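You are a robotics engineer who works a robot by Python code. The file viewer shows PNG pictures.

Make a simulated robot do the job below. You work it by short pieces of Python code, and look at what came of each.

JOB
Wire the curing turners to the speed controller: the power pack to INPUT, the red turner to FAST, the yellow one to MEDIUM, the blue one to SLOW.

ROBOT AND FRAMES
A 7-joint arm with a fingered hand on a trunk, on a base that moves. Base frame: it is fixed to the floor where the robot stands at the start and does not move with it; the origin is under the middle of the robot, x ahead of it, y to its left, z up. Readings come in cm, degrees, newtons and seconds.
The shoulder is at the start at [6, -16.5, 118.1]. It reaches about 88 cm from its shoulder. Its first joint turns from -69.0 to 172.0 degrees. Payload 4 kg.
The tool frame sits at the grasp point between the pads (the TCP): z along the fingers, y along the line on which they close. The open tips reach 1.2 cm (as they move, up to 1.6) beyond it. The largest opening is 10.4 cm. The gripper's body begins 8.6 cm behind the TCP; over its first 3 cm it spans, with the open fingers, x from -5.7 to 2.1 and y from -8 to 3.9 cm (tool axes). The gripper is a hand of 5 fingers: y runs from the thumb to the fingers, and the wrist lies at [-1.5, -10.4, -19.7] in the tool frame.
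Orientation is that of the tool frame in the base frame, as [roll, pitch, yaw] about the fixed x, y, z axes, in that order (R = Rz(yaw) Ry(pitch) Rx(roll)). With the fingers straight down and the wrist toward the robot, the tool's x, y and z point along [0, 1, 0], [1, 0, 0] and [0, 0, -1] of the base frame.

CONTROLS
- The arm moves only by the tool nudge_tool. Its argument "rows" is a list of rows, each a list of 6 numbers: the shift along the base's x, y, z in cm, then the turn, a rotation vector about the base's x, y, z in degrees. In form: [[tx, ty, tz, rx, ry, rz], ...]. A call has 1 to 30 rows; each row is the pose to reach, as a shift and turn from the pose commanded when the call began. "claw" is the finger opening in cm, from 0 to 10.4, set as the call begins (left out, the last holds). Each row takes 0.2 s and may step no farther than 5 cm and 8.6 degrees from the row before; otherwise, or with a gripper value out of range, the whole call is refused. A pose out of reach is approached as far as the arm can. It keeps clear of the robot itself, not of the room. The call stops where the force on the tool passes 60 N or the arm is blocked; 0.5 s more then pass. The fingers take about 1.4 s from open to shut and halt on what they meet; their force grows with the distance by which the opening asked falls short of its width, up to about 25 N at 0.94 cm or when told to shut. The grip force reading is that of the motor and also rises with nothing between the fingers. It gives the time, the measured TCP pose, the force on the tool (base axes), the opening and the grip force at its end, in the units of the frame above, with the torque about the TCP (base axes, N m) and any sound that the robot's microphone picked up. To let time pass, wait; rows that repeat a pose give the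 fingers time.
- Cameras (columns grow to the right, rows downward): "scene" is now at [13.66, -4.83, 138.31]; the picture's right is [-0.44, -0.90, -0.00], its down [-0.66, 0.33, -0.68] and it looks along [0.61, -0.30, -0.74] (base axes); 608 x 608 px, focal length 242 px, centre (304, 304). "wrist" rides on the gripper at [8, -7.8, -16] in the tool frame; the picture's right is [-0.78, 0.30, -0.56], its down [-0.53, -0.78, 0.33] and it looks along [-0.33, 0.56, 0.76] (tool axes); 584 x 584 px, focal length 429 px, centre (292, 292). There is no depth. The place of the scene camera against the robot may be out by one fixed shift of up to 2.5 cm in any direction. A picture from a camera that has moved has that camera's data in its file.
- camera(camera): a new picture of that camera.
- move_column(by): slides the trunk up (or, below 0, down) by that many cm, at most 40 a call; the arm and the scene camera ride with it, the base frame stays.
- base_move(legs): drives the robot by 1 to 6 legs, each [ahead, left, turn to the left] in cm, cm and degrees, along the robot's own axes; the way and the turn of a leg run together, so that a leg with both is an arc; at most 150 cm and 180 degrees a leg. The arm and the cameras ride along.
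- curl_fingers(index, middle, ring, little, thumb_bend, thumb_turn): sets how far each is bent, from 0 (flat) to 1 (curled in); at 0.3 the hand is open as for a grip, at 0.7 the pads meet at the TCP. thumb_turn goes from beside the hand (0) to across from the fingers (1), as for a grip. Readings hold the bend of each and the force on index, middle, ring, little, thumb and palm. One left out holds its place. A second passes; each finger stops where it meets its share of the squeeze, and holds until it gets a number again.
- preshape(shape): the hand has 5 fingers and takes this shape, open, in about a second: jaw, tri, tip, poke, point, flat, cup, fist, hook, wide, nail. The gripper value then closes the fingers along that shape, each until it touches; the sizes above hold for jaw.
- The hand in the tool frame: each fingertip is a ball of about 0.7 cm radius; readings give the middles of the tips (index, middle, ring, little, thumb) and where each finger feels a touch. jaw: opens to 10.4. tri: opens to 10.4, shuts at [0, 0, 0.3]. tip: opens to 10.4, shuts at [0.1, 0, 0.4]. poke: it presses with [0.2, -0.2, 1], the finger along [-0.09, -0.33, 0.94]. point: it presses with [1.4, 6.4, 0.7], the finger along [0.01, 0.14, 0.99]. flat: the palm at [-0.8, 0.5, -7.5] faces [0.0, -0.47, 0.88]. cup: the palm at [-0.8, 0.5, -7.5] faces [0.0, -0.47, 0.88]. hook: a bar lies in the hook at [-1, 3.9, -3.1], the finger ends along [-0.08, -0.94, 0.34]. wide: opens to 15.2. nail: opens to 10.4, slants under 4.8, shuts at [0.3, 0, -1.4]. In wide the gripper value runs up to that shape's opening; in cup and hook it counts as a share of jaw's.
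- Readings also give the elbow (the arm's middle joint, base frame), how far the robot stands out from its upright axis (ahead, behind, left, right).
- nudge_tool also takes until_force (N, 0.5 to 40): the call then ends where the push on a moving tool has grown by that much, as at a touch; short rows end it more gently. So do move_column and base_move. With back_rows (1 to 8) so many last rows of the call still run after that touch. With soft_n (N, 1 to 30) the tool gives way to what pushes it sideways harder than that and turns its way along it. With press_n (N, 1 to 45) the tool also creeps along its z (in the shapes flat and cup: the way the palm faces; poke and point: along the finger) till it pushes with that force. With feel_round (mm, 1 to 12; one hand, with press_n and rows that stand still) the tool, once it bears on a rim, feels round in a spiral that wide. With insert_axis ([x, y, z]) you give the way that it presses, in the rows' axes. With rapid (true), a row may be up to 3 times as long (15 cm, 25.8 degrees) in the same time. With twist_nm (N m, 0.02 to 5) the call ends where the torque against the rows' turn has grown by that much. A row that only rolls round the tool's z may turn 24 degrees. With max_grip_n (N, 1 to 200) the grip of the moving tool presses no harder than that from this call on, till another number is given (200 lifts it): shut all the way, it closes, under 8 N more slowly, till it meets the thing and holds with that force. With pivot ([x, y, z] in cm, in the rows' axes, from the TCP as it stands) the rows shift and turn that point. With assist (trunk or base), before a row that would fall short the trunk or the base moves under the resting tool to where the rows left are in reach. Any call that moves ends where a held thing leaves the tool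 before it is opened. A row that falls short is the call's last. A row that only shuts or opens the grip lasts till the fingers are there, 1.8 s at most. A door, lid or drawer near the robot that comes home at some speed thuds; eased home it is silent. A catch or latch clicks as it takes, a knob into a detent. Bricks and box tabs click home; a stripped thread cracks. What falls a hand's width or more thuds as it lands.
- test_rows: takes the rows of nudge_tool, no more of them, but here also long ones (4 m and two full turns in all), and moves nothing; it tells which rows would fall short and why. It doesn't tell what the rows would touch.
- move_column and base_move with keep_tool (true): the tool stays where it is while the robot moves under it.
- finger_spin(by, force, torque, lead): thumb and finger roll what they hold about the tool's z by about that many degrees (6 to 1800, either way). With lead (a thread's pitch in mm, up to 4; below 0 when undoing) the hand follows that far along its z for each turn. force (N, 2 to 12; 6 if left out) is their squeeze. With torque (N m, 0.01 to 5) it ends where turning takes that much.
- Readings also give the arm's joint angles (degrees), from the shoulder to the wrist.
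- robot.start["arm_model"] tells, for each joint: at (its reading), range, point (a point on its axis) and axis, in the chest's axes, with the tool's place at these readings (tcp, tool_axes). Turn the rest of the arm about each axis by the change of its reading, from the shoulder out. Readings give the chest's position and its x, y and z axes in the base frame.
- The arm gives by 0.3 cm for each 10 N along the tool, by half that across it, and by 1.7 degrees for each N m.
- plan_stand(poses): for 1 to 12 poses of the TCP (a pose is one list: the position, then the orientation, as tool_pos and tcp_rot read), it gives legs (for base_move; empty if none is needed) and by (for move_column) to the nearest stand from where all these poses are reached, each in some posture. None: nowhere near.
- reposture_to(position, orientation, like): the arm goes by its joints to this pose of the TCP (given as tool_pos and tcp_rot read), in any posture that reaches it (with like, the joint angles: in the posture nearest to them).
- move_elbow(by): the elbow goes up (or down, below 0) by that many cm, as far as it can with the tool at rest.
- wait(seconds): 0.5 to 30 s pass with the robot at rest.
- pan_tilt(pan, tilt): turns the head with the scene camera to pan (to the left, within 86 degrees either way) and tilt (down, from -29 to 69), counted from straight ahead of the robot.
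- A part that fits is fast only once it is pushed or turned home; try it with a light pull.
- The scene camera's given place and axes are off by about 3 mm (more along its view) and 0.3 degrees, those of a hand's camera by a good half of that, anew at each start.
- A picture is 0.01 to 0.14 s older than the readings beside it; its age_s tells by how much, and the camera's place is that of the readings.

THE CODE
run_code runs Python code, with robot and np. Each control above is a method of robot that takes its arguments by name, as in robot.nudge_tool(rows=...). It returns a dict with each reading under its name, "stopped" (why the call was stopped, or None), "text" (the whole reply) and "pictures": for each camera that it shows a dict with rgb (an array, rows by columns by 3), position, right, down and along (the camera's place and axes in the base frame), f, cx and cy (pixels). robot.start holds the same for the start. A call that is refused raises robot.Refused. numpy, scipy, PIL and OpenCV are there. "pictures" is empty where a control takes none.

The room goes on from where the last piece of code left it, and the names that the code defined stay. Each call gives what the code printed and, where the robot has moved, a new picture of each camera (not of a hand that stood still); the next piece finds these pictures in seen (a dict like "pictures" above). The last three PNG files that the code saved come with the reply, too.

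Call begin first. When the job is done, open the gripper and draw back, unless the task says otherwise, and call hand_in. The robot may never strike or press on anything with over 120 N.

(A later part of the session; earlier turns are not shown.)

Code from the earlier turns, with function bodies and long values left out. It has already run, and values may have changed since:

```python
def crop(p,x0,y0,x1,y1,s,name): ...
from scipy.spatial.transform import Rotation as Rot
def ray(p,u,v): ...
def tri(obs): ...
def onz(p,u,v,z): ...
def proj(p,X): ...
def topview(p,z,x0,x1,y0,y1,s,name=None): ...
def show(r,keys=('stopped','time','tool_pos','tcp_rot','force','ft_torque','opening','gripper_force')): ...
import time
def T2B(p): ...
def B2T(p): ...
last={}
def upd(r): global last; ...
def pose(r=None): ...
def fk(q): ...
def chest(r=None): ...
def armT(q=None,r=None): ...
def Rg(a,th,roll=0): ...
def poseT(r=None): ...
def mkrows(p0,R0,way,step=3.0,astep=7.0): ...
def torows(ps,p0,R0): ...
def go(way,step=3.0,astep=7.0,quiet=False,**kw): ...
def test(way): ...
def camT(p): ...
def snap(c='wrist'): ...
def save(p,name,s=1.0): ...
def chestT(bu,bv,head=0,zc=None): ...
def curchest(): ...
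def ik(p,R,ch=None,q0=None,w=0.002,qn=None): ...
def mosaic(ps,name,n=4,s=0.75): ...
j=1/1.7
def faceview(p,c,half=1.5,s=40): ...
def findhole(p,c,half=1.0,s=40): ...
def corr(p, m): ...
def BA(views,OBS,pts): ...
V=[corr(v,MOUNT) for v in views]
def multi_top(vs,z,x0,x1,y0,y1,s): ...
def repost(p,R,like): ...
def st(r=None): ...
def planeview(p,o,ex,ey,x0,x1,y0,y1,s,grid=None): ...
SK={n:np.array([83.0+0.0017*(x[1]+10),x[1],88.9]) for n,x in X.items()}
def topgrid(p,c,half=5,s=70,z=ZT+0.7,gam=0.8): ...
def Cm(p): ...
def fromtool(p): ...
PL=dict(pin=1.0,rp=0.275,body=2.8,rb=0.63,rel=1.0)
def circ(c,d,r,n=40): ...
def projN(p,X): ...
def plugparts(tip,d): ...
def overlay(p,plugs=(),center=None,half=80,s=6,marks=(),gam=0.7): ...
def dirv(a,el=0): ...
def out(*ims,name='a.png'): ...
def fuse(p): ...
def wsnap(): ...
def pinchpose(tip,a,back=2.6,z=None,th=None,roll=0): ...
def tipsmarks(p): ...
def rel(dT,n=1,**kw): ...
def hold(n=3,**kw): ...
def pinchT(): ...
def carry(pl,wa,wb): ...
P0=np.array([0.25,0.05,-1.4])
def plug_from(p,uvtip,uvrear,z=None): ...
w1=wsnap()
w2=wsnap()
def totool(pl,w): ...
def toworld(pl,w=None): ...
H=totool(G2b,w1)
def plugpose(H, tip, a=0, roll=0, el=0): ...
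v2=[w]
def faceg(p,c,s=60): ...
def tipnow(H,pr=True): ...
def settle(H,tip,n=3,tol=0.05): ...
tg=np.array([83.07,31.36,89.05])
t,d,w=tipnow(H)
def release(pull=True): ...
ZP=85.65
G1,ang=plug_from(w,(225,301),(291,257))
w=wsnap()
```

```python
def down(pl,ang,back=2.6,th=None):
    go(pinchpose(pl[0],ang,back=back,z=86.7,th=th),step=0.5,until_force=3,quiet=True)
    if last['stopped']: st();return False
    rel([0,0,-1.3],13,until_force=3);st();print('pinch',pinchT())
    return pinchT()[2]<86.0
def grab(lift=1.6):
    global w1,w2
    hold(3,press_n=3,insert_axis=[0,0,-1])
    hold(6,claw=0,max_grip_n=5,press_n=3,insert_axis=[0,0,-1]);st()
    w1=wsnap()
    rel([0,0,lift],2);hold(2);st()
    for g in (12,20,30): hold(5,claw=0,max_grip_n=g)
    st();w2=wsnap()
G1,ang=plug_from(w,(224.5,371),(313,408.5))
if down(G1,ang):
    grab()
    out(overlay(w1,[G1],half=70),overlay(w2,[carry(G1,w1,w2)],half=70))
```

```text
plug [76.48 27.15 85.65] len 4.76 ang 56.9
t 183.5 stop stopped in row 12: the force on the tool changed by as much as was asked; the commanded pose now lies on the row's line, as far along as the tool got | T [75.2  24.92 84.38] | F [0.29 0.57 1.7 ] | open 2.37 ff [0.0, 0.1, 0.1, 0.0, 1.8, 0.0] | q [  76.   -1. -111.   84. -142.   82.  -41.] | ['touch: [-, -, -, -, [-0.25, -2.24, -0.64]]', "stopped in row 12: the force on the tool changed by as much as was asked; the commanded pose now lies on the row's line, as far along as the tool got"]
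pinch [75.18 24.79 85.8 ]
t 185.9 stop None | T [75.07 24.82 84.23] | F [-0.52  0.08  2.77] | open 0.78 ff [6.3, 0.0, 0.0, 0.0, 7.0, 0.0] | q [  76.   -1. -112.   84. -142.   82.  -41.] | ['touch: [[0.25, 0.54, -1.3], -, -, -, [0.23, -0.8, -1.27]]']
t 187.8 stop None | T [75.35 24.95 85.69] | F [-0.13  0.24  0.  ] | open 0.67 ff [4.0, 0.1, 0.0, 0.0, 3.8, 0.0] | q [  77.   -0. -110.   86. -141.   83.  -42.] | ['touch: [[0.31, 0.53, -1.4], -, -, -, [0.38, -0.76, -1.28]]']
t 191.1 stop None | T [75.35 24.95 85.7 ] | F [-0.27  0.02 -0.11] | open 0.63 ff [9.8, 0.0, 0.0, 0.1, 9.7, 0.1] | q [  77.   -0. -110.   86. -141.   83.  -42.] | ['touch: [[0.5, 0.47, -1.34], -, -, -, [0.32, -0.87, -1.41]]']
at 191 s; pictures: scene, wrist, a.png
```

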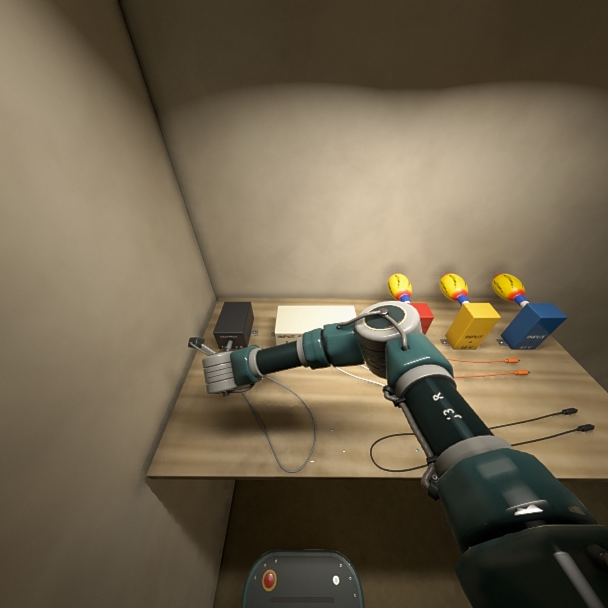

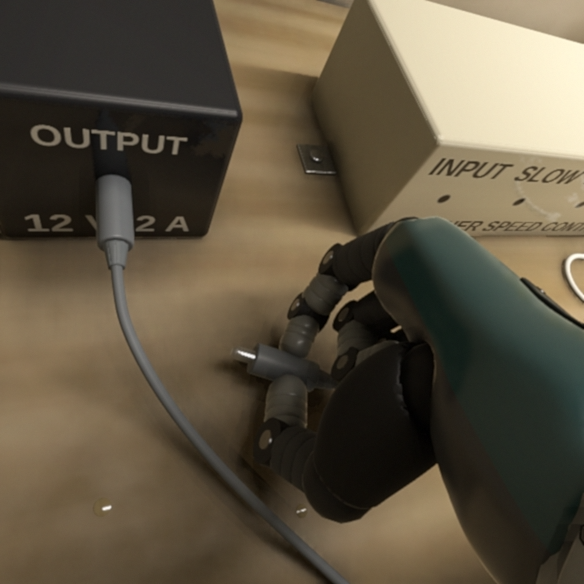

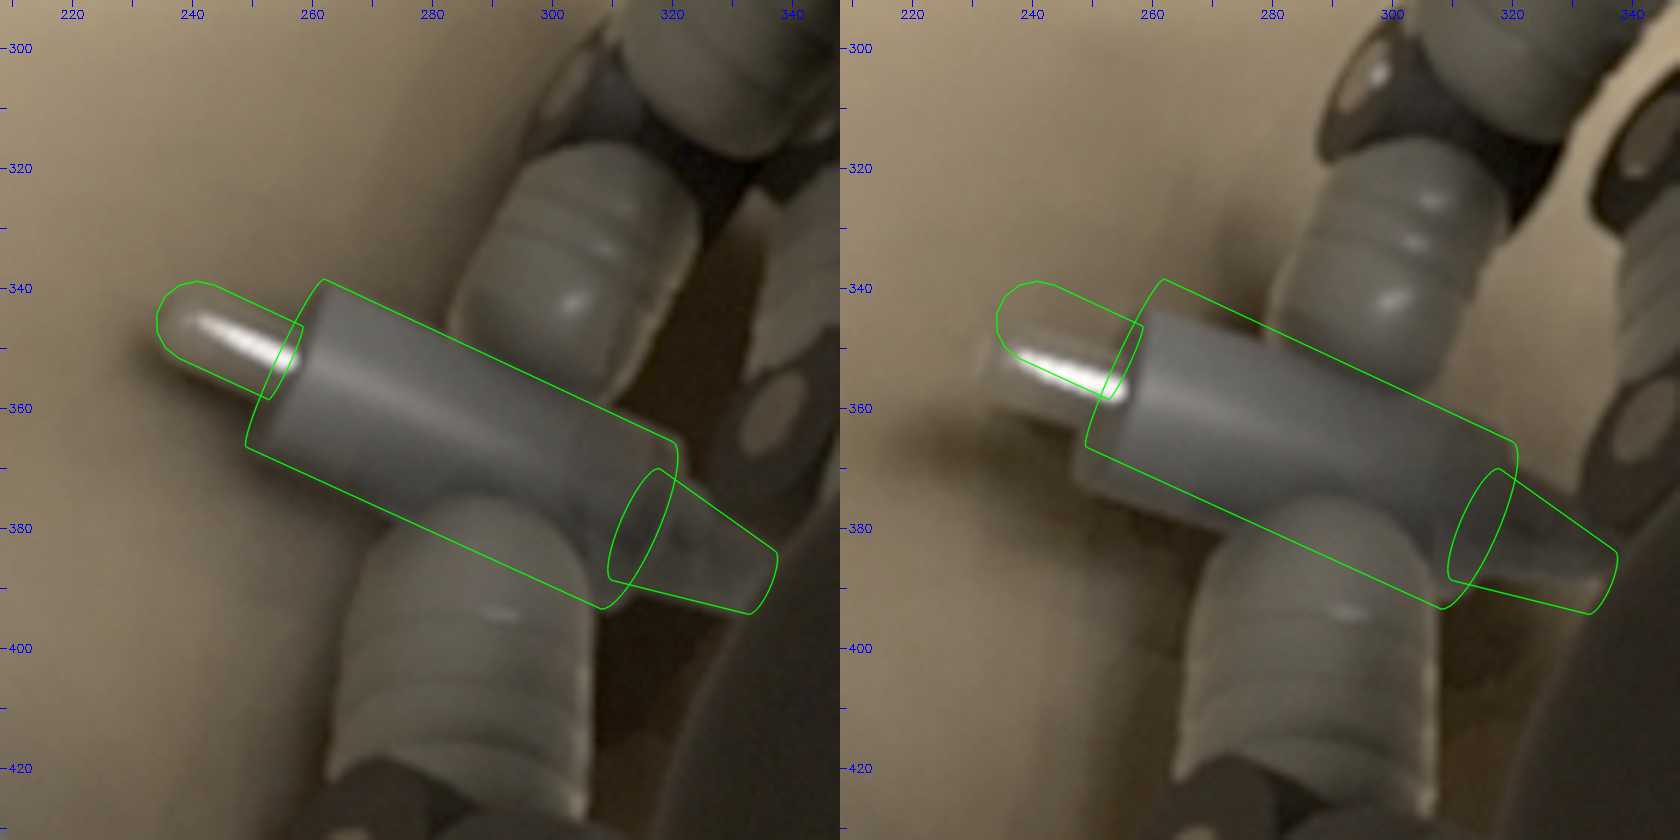

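```python
def measureH(w,uvtip,uvrear,zp=85.7):
    # the plug is taken to stay in the plane it had on the table, carried with the tool
    p1,R1=w1['tool'];n=R1.T@np.array([0,0,1.]);k=zp-p1[2]
    tp,tR=w['tool'];P_=[]
    for uv in(uvtip,uvrear):
        o,d=ray(w,*uv);o=tR.T@(o-tp);d=tR.T@d;P_.append(o+d*(k-n@o)/(n@d))
    d=P_[0]-P_[1];L=np.linalg.norm(d);print('H',P_[0],d/L,'len',round(L,2));return P_[0],d/L
H=measureH(w2,(231.5,352.5),(337,383))
tg=SK['inp']+[0,0,0.1]
way=[plugpose(H,[76.5,26,90],55,0),plugpose(H,[76,20,90],25,15),plugpose(H,tg-[7,0,0],0,25)]
print(test(way+[plugpose(H,tg+[1,0,0],0,25)]).split('\n')[0])
go(way,step=1.5,astep=4)
t,d,w=tipnow(H);v2.append(w)
for n in['inp','slow']:print(n,findhole(w,SK[n]),SK[n])
out(overlay(w,[(t,d)],half=70))
```

```text
H [ 2.89 -0.52 -0.66] [ 0.95 -0.15  0.26] len 4.7
every row is in reach
t 195.5 stop None | T [73.16 14.94 87.69] | F [-0.24 -0.77 -0.3 ] | open 0.55 ff [10.1, 0.1, 0.1, 0.0, 9.8, 0.1] | q [  67.   14.  -87.   91. -121.  100.    2.] | ['touch: [[0.49, 0.51, -1.32], -, -, -, [0.47, -0.76, -1.37]]']
tip [75.9  14.48 89.07] az -0.4 el -0.4
inp (array([83.04, 14.32, 88.54]), array([ 50.71, 296.63]), 0.9675219058990479) [83.04 14.49 88.9 ]
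slow (array([83.03,  8.18, 88.46]), array([105.37, 150.41]), 0.9625318050384521) [83.03  8.47 88.9 ]
at 195 s; pictures: scene, wrist, a.png
```

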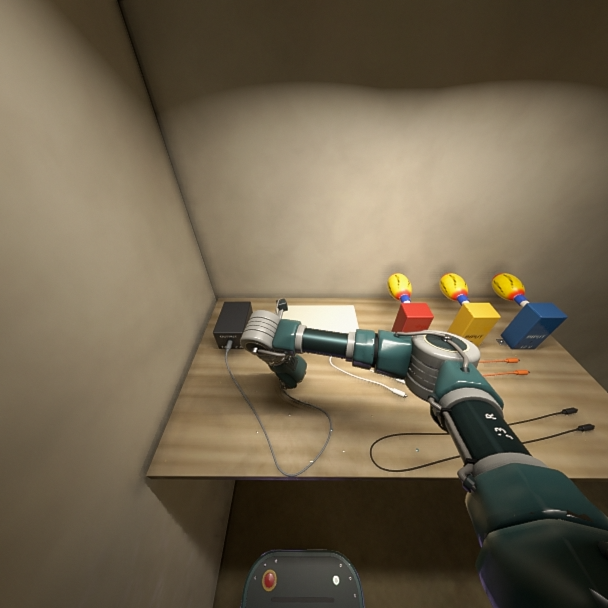

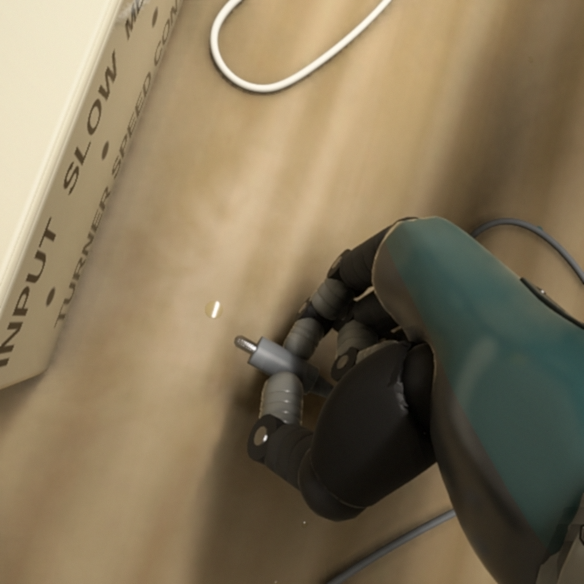

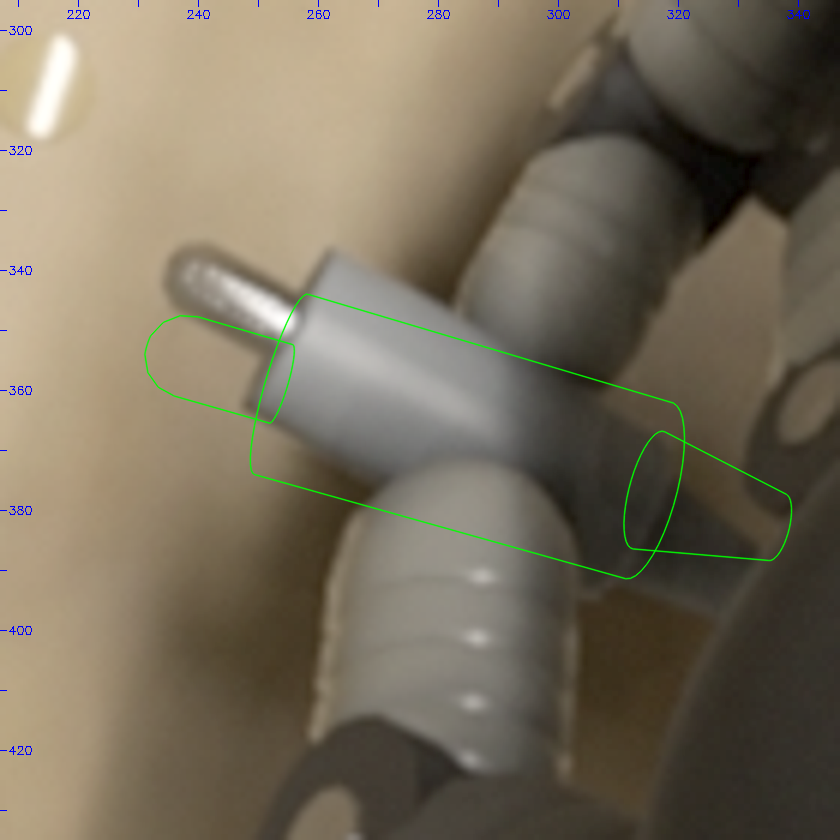

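```python
from scipy.ndimage import map_coordinates, gaussian_filter
from scipy.optimize import minimize
def contour_pts(w,tip,d,smax=2.0):
    # silhouette sample points and outward normals (image) of pin, shoulder and front body
    o=w['position'];pts=[];nr=[]
    def side(s,r):
        c=tip-d*s;e=np.cross(d,c-o);e/=np.linalg.norm(e);return c,e
    def add(P,N):
        a=proj(w,P);b=proj(w,P+0.05*N);n=b-a;pts.append(a);nr.append(n/np.linalg.norm(n))
    for s in np.linspace(0.3,0.8,4):
        c,e=side(s,0)
        for sg in(1,-1): add(c+sg*e*0.275,sg*e)
    c,e=side(0.275,0)
    for a in np.radians([-60,-40,-20,0,20,40,60]):
        N=d*np.cos(a)+e*np.sin(a);add(c+0.275*N,N)
    for s in np.linspace(PL['pin']+0.1,smax,9):
        c,e=side(s,0)
        for sg in(1,-1): add(c+sg*e*0.63,sg*e)
    c,e=side(PL['pin'],0);f=np.cross(e,d);f*=np.sign(f@(o-c))
    for y in(-0.55,-0.45,0.45,0.55): add(c+e*y+f*np.sqrt(0.63**2-y*y),d)
    return np.array(pts),np.array(nr)
def fitplug(w,tip,d,n,smax=1.8,rng=(0.3,0.6,14)):
    im=np.sqrt(np.asarray(w['rgb']).astype('f4')+4);G=[(gaussian_filter(im[...,c],0.8,order=(0,1)),gaussian_filter(im[...,c],0.8,order=(1,0))) for c in range(3)]
    tip=np.array(tip,float);l=np.cross(n,d);c0=tip-1.3*d
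    def mk(x):
        dd=Rot.from_rotvec(n*np.radians(x[2]*20)).as_matrix()@d;return c0+x[0]*d+x[1]*l+1.3*dd,dd
    def cost(x):
        P_,N=contour_pts(w,*mk(x),smax);co=[P_[:,1]-0.5,P_[:,0]-0.5]
        g=np.sqrt(sum((map_coordinates(a,co,order=1)*N[:,0]+map_coordinates(b,co,order=1)*N[:,1])**2 for a,b in G))
        return -np.mean(np.sqrt(g+1e-3))
    c=[(cost([a,b,t/20]),[a,b,t/20]) for a in np.linspace(-rng[0],rng[0],5) for b in np.linspace(-rng[1],rng[1],15) for t in np.linspace(-rng[2],rng[2],7)]
    c.sort(key=lambda z:z[0])
    best=min((minimize(cost,x,method='Nelder-Mead',options=dict(xatol=0.005,fatol=1e-4,initial_simplex=np.array(x)+np.vstack([np.zeros(3),np.eye(3)*0.06]))) for _,x in c[:4]),key=lambda s:s.fun)
    return mk(best.x)
def refitH(H,w,**kw):
    tp,tR=w['tool'];n=tR@w1['tool'][1].T@np.array([0,0,1.])
    pl=fitplug(w,*toworld(H,w),n,**kw);H2=totool(pl,w);print('H',H2[0],H2[1]);return H2
t0=time.time();H=refitH(H,w);print(time.time()-t0)
im1=overlay(w,[toworld(H,w)],half=70)
for gap in(6,5):
    go(plugpose(H,tg-[gap,0,0],0,25),step=1,astep=3,quiet=True);hold(2);w=wsnap();v2.append(w)
    for n in['inp','slow']:print(n,findhole(w,SK[n]-[0.1,0,0]))
    H=refitH(H,w)
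out(im1,overlay(w,[toworld(H,w)],half=70))
```

```text
H [ 2.97  0.08 -0.64] [0.96 0.07 0.26]
1.4397623538970947
inp (array([82.94, 14.27, 89.21]), array([108.83, 266.79]), 0.9694995880126953)
slow (array([82.93,  8.35, 89.14]), array([184.68, 146.53]), 0.9651495218276978)
H [ 2.98 -0.14 -0.64] [ 0.97 -0.03  0.26]
inp (array([82.94, 14.4 , 88.84]), array([120.65, 288.08]), 0.9521406888961792)
slow (array([82.93,  8.35, 88.81]), array([186.63, 157.41]), 0.952303946018219)
H [ 2.98 -0.15 -0.64] [ 0.97 -0.03  0.26]
at 199 s; pictures: scene, wrist, a.png
```

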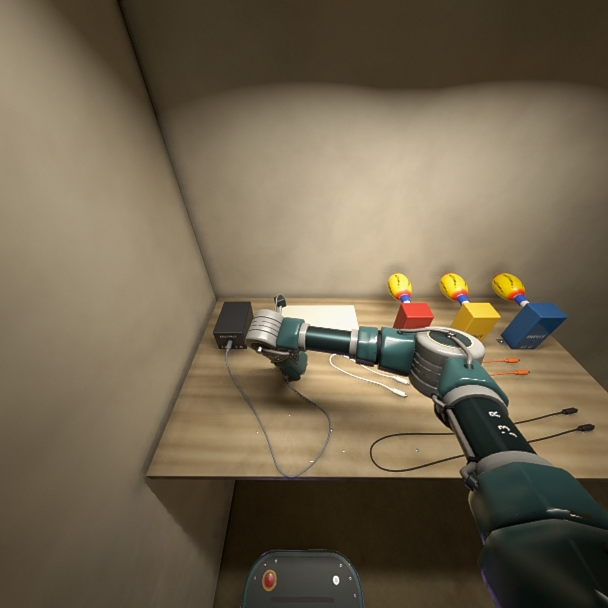

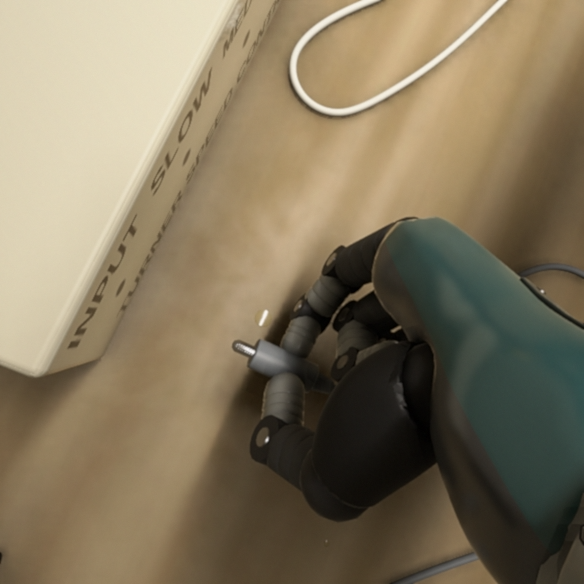

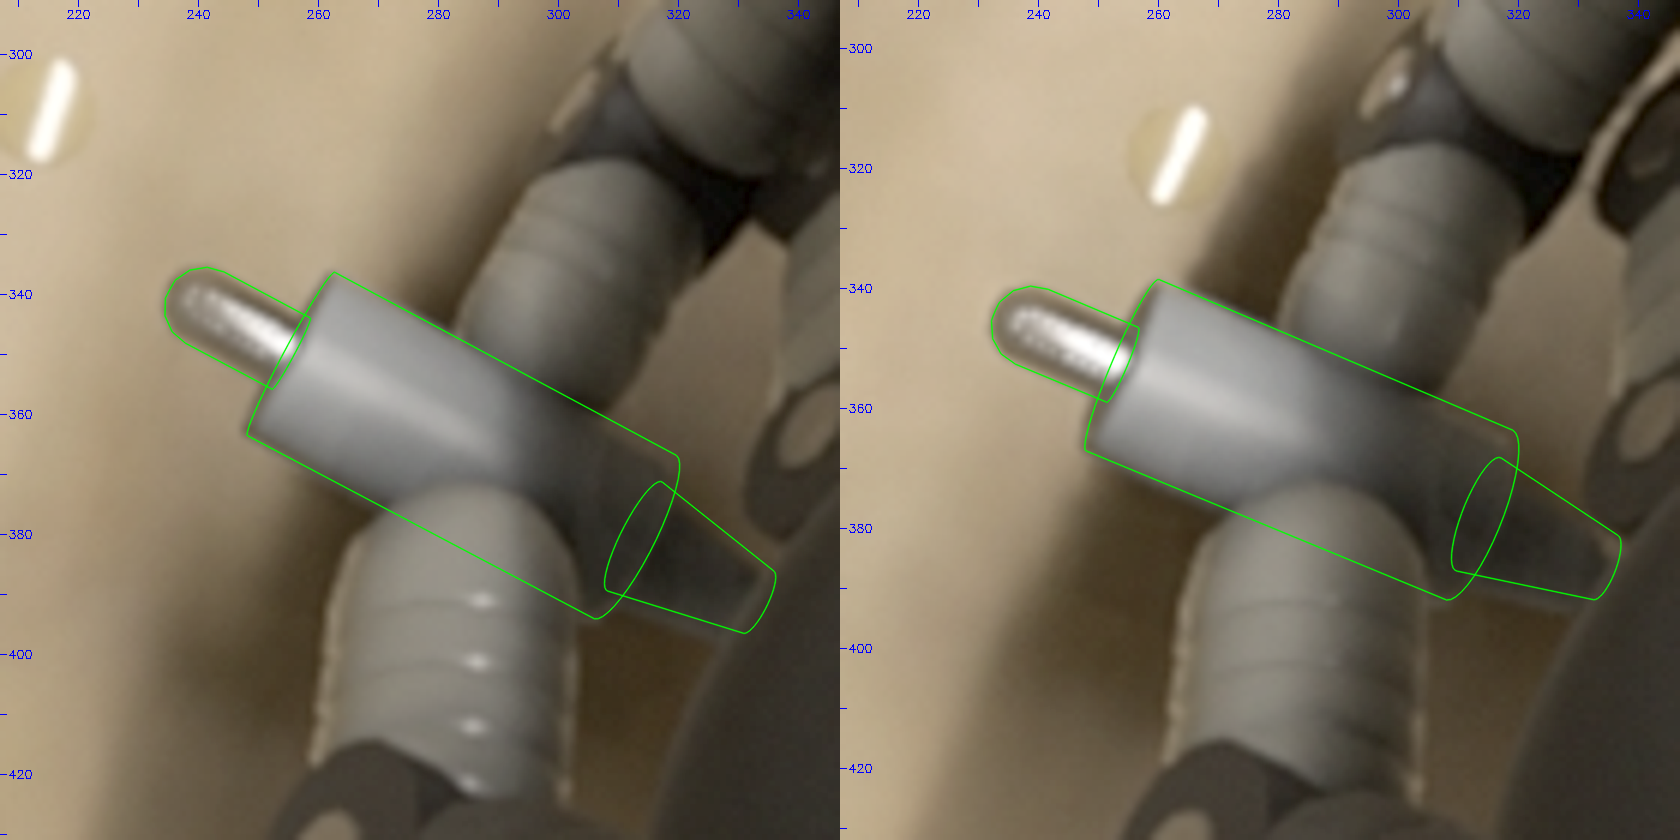

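```python
def approach(tg,roll,gaps=(1.2,0.5)):
    global H
    for gap in gaps:
        go(plugpose(H,tg-[gap,0,0],0,roll),step=1,astep=3,quiet=True,until_force=4);hold(2)
        if last['stopped']: st()
        for i in range(3):
            w=wsnap();H=refitH(H,w,rng=(0.15,0.35,9));t,d=toworld(H,w);e=tg-[gap,0,0]-t
            print(' gap',gap,'err',e,'az',round(np.degrees(np.arctan2(d[1],d[0])),1))
            if np.abs(e[1:]).max()<0.07 or i==2 or gap!=gaps[-1]: break
            rel(e*[0.5,0.8,0.8],1);hold(2)
    return w
def look(tg,fit=False):
    t,d,w=tipnow(H);return overlay(w,[(t,d)],half=70,marks=[circ(tg,np.array([1.,0,0]),0.31)])
def push(dist,f,n=None):
    rel([dist,0,0],n or int(round(dist*10)),until_force=f);st();s='snap' in last['text'];upd(robot.wait(seconds=0.5));print(' F',B2T(last['mean force']));return s
tg=np.array([82.97,14.38,89.0])
w=approach(tg,25);im1=overlay(w,[toworld(H,w)],half=70,marks=[circ(tg,np.array([1.,0,0]),0.31)])
push(1.3,4)
out(im1,look(tg))
```

```text
H [ 2.99 -0.19 -0.63] [ 0.96 -0.05  0.26]
 gap 1.2 err [-0.14 -0.14 -0.07] az 0.5
H [ 3.   -0.19 -0.63] [ 0.96 -0.05  0.26]
 gap 0.5 err [-0.08 -0.17  0.07] az 0.1
H [ 2.99 -0.19 -0.63] [ 0.96 -0.05  0.26]
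 gap 0.5 err [-0.02 -0.06 -0.11] az -0.1
H [ 2.99 -0.19 -0.63] [ 0.96 -0.05  0.26]
 gap 0.5 err [-0.06  0.12  0.  ] az -0.1
t 206.9 stop stopped in row 10: the force on the tool changed by as much as was asked; the commanded pose now lies on the row's line, as far along as the tool got | T [80.48 14.77 87.59] | F [1.01 0.53 0.8 ] | open 0.59 ff [19.5, 0.1, 0.0, 0.1, 20.6, 0.0] | q [  71.   12.  -88.   78. -123.   92.  -12.] | ['touch: [[0.39, 0.38, -1.26], -, -, -, [0.41, -0.77, -1.45]]', "stopped in row 10: the force on the tool changed by as much as was asked; the commanded pose now lies on the row's line, as far along as the tool got"]
 F [0.85 0.87 0.45]
tip [83.2  14.26 88.9 ] az -0.1 el -0.1
at 208 s; pictures: scene, wrist, a.png
```

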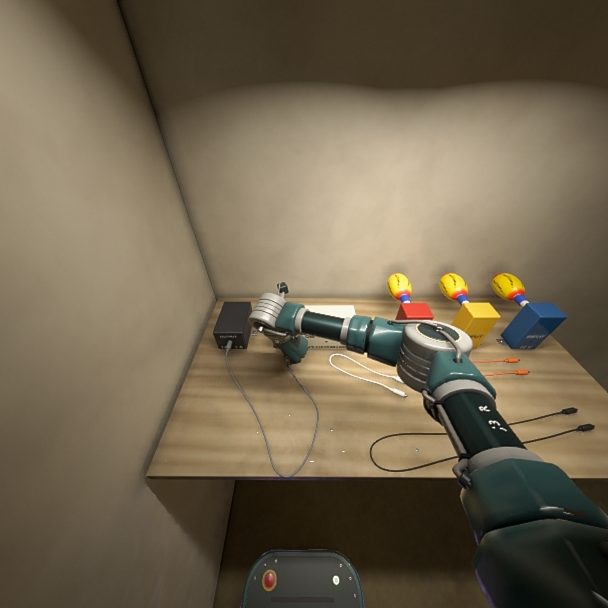

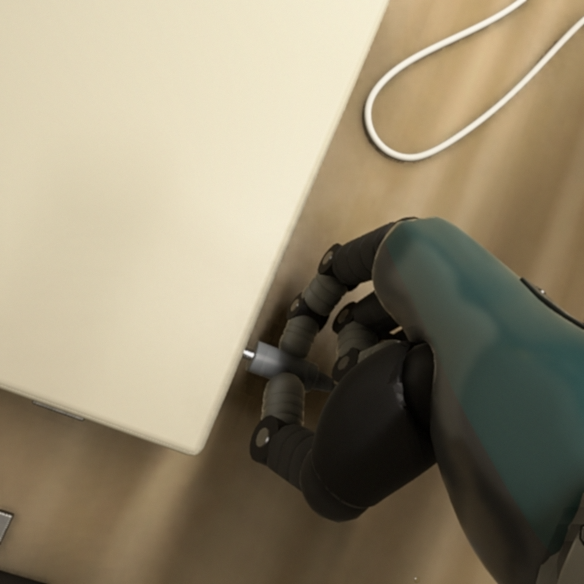

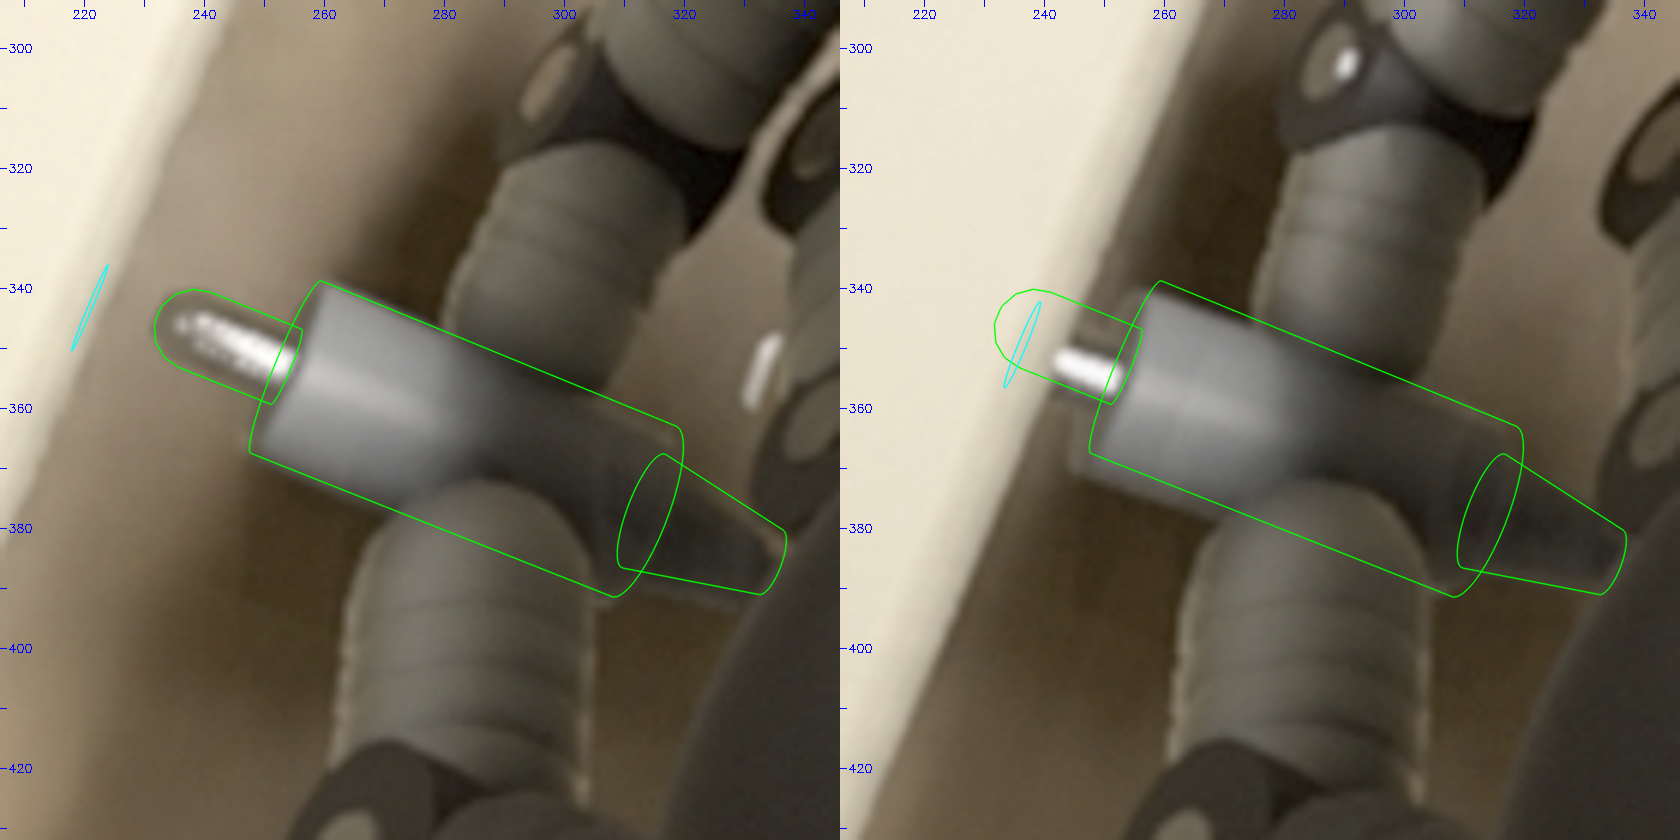

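```python
rel([0,0.1,0.05],1)
s=push(1.2,9);tipnow(H)
if not s: s=push(1.0,13);tipnow(H)
out(look(tg))
```

```text
t 211.0 stop stopped in row 10: the force on the tool changed by as much as was asked; the commanded pose now lies on the row's line, as far along as the tool got | T [80.97 14.92 87.54] | F [-2.01  0.28  0.9 ] | open 0.55 ff [22.6, 0.0, 0.0, 0.0, 22.4, 0.0] | q [  71.   11.  -88.   77. -123.   91.  -13.] | ['touch: [[0.21, 0.57, -1.26], -, -, -, [0.38, -0.83, -1.39]]', "stopped in row 10: the force on the tool changed by as much as was asked; the commanded pose now lies on the row's line, as far along as the tool got"]
 F [-2.53  0.47  0.79]
tip [83.76 14.46 88.98] az -0.1 el 0.1
t 213.8 stop None | T [81.35 14.69 87.67] | F [-13.46  -1.17   2.2 ] | open 0.56 ff [23.0, 0.0, 0.0, 0.0, 23.1, 0.0] | q [  71.   11.  -88.   74. -123.   91.  -14.] | ['touch: [[0.26, 0.52, -1.33], -, -, -, [0.32, -0.68, -1.42]]', 'heard: snap']
 F [-13.34  -0.31   2.61]
tip [84.22 14.28 88.96] az -0.2 el 0.1
tip [84.22 14.28 88.96] az -0.2 el 0.1
at 214 s; pictures: scene, wrist, a.png
```

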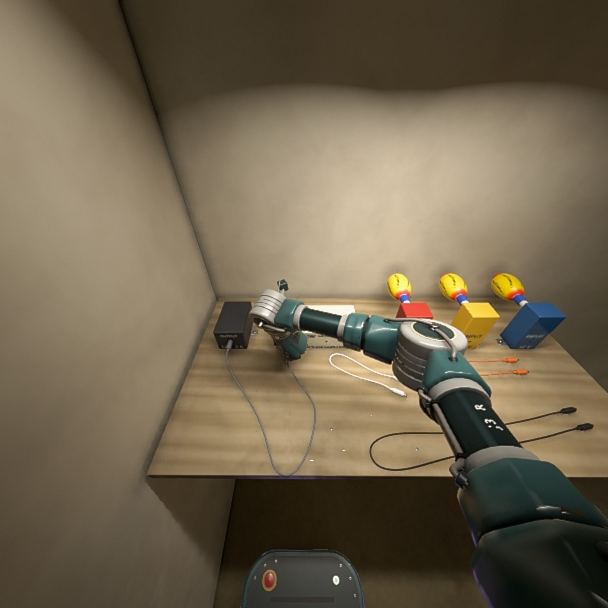

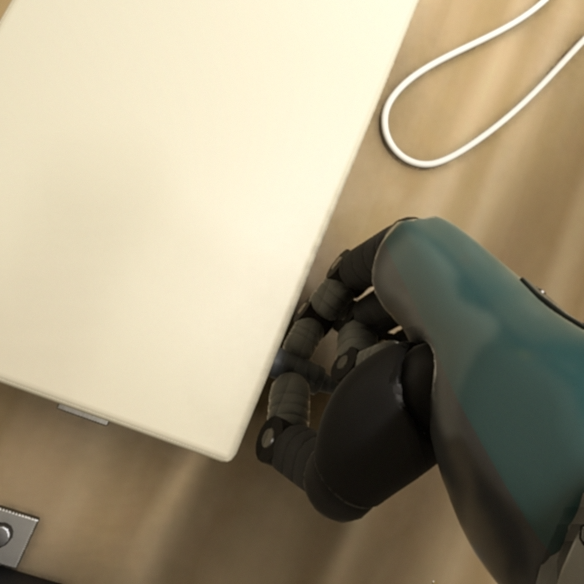

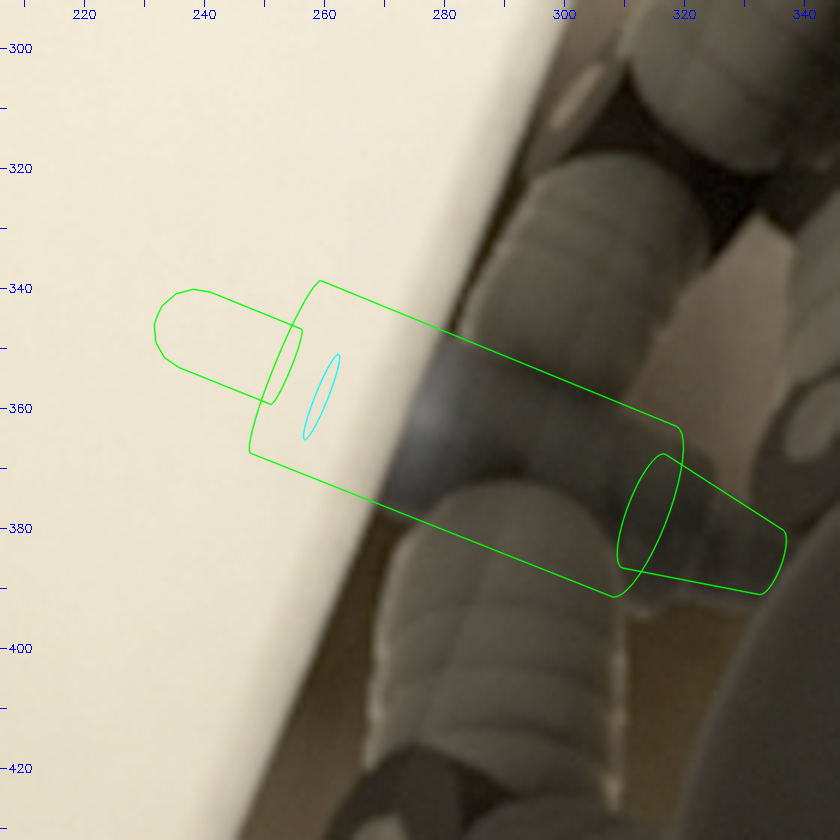

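```python
def release(op=2.8):
    for i in range(12):
        F=B2T(last.get('mean force',last['force']))
        if F[0]>0.8: break
        rel([-0.2 if F[0]<-7 else -0.08,0,0],1);upd(robot.wait(seconds=0.5))
    st();tipnow(H)
    rel([0.1,0,0],1)
    hold(5,claw=op);st()
    tp,tR=poseT()
    rel(-tR[:,2]*3.5+np.array([-0.3,0,0]),5,until_force=4);st()
release()
rel([-7,-1,3],4);st()
w=wsnap();v2.append(w)
out(overlay(w,[(tg+[0.97,0,0],np.array([1.,0,0]))],half=70))
```

```text
t 219.7 stop None | T [81.27 14.78 87.7 ] | F [1.36 0.35 1.32] | open 0.53 ff [22.4, 0.0, 0.1, 0.0, 23.6, 0.0] | q [  71.   11.  -88.   76. -123.   91.  -14.] | ['touch: [[0.34, 0.53, -1.28], -, -, -, [0.42, -0.88, -1.44]]']
tip [84.08 14.3  89.01] az -0.0 el 0.0
t 221.9 stop None | T [81.42 14.84 87.74] | F [-0.13  0.06  0.15] | open 2.79 ff [0.0, 0.0, 0.0, 0.0, 0.0, 0.0] | q [  71.   11.  -88.   76. -123.   91.  -14.] | []
t 223.7 stop None | T [80.15 13.61 90.65] | F [-0.4   0.43  0.  ] | open 2.79 ff [0.0, 0.1, 0.1, 0.0, 0.0, 0.0] | q [  73.   15.  -87.   83. -121.   95.  -12.] | []
t 225.0 stop None | T [73.   12.41 93.6 ] | F [ 0.39  0.08 -0.4 ] | open 2.79 ff [0.0, 0.0, 0.0, 0.0, 0.1, 0.1] | q [  73.   21.  -86.  101. -119.  102.   -1.] | []
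at 225 s; pictures: scene, wrist, a.png
```

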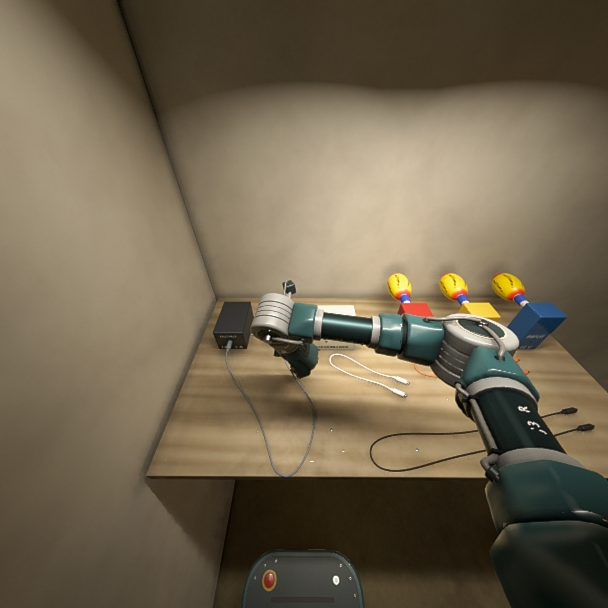

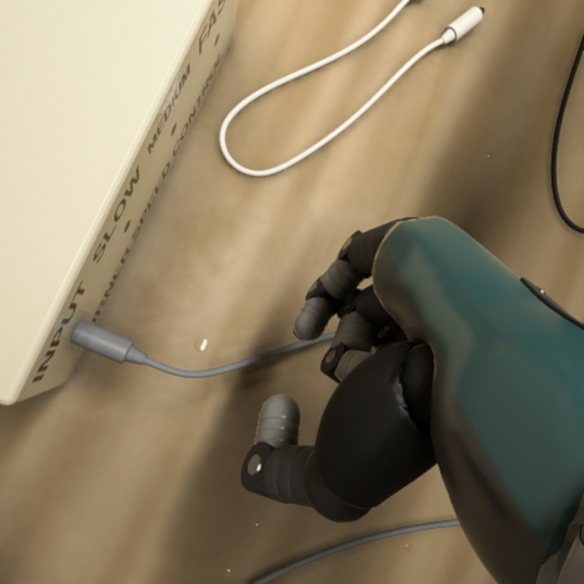

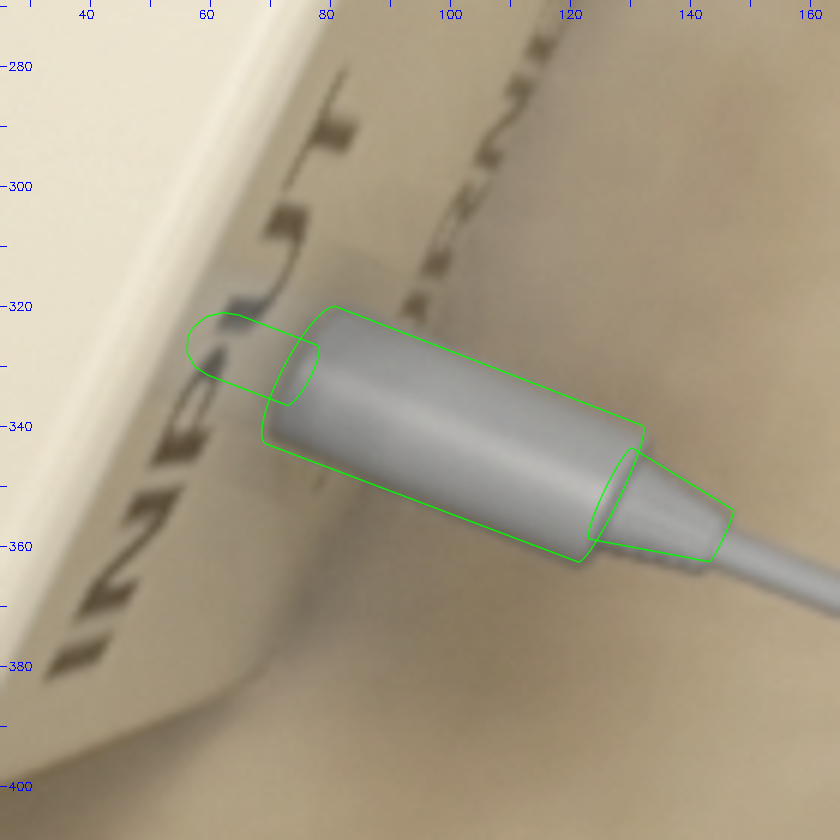

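```python
UP=np.array([0,0,1.])
def ang_of(pl): return float(np.degrees(np.arctan2(pl[1][1],pl[1][0])))
def fit_table(w,pl,smax=3.5,rng=(0.4,0.6,12)):
    p=fitplug(w,np.array([pl[0][0],pl[0][1],ZP]),pl[1],UP,smax=smax,rng=rng);print('plug',p[0],round(ang_of(p),1));return p
ZP=85.6
W1,_=plug_from(V[2],(188*j,478*j),(116*j,374*j));W2,_=plug_from(V[2],(86*j,528*j),(6*j,412*j))
W1=fit_table(V[14],W1);W2=fit_table(V[14],W2)
out(overlay(V[14],[W1,W2],half=70),overlay(V[9],[W1,W2],half=70))
def revpose(pl,z,back=2.4,th=0,a=None):
    a0=ang_of(pl);c=np.array(pl[0])-back*dirv(a0);c[2]=z;R=Rg(a0+180,th);return c-R@P0,R
print(test([([70,0,98],Rg(20,10)),revpose(W2,92),revpose(W2,85.8),([66,-24,86],Rg(115,0))]))
for a in (60,90,115): print(ik([66,-20,85],Rg(a,0))[:3])
```

```text
plug [ 71.04 -19.71  85.6 ] len 4.72 ang -117.0
plug [ 67.5  -17.91  85.6 ] len 4.78 ang -117.5
plug [ 71.02 -19.75  85.6 ] -117.6
plug [ 67.47 -17.94  85.6 ] -117.1
every row is in reach
fingertips at the last pose, as now bent (base frame): [[61.6, -36.6, 87.6], [59.4, -38.2, 91.0], [59.4, -39.9, 91.8], [59.6, -41.0, 92.4], [57.4, -37.5, 87.7]]
(array([  44.5 ,   73.8 ,  -78.44,  122.  , -158.29,   69.16,  -83.47]), np.float64(0.0005504563160787023), np.float64(5.71049463654046))
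(array([  30.74,   80.27,  -64.49,  119.14, -151.79,   42.79, -115.77]), np.float64(0.001290311544525051), np.float64(12.212747502253649))
(array([  54.02,   82.93,  -88.31,  112.53, -122.47,   24.53, -159.9 ]), np.float64(0.0005601707663660323), np.float64(12.09797312003019))
at 225 s; pictures: scene, wrist, a.png
```

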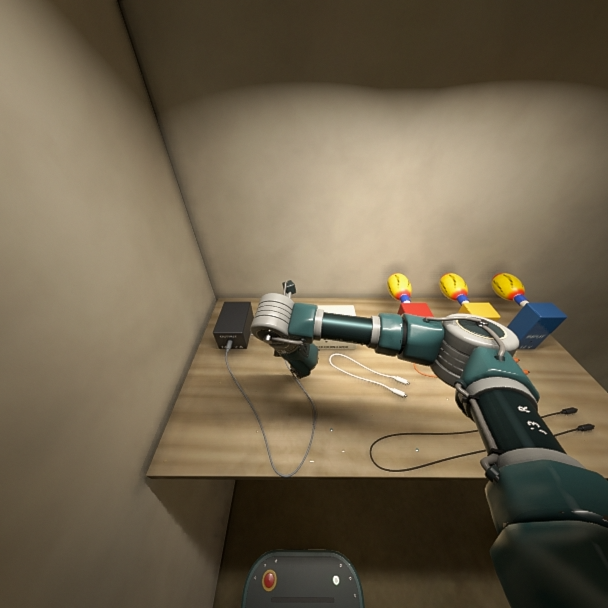

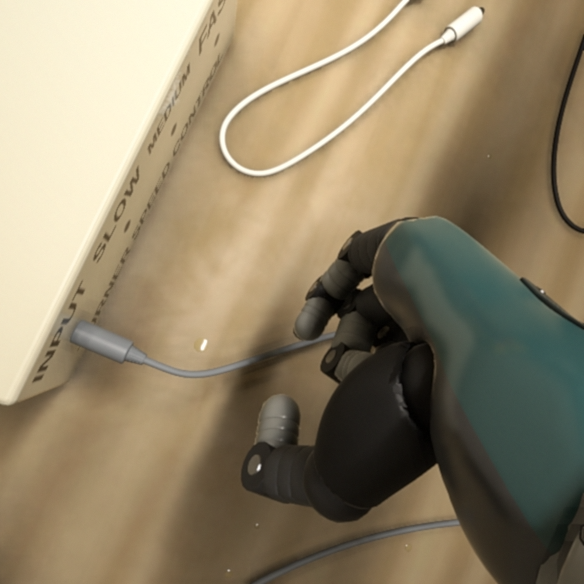

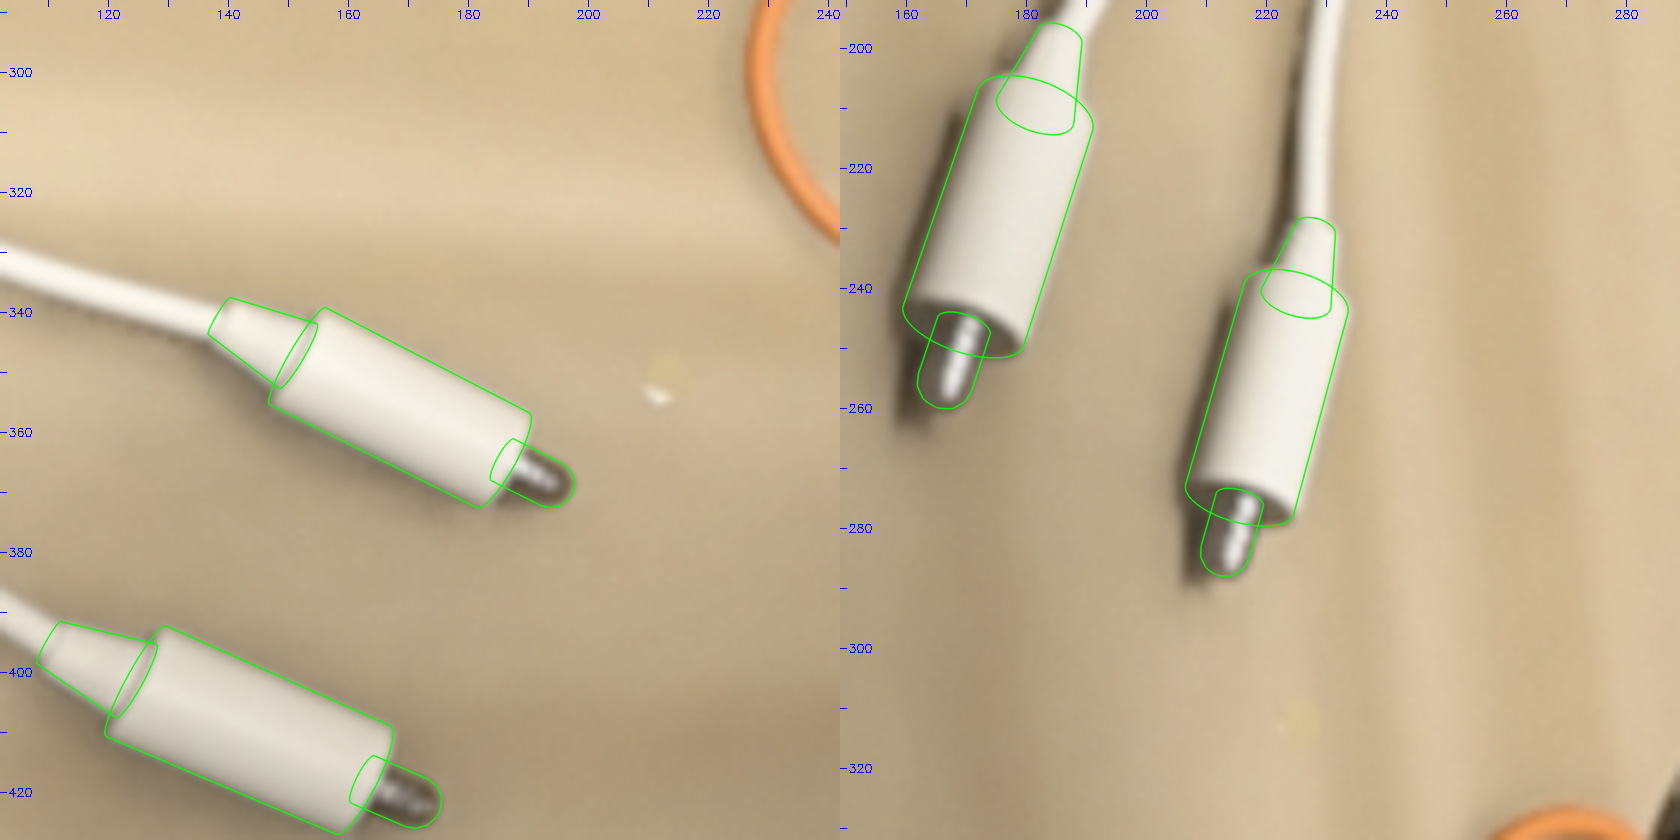

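```python
go([([70,5,99],Rg(15,10))])
r=upd(robot.base_move(legs=[[-6,-3,0]]));st()
way=[([68,-10,96],Rg(40,5)),revpose(W2,92),revpose(W2,88.8)]
print(test(way+[revpose(W2,85.8),([66,-24,85],Rg(115,0))]).split('\n')[0])
go(way,step=2,astep=5,claw=2.4)
w=wsnap();W1n=fit_table(w,W1,rng=(0.3,0.3,5))
out(overlay(w,[W2,W1],half=90,s=5))
```

```text
t 226.6 stop None | T [70.17  5.04 98.95] | F [ 0.57  0.22 -0.9 ] | open 2.79 ff [0.1, 0.0, 0.0, 0.0, 0.1, 0.0] | q [  91.   20. -109.  109. -113.  106.  -11.] | []
t 228.3 stop None | T [64.18  1.96 99.09] | F [ 0.41 -0.01 -0.1 ] | open 2.79 ff [0.1, 0.0, 0.0, 0.1, 0.0, 0.1] | q [  91.   20. -109.  110. -113.  106.  -11.] | []
every row is in reach
t 231.5 stop None | T [ 68.39 -15.99  87.3 ] | F [-0.24  0.15  0.3 ] | open 2.49 ff [0.1, 0.0, 0.1, 0.1, 0.1, 0.1] | q [  91.   49. -130.  110. -147.   63.  -65.] | []
plug [ 70.97 -19.76  85.6 ] -118.1
at 231 s; pictures: scene, wrist, a.png
```

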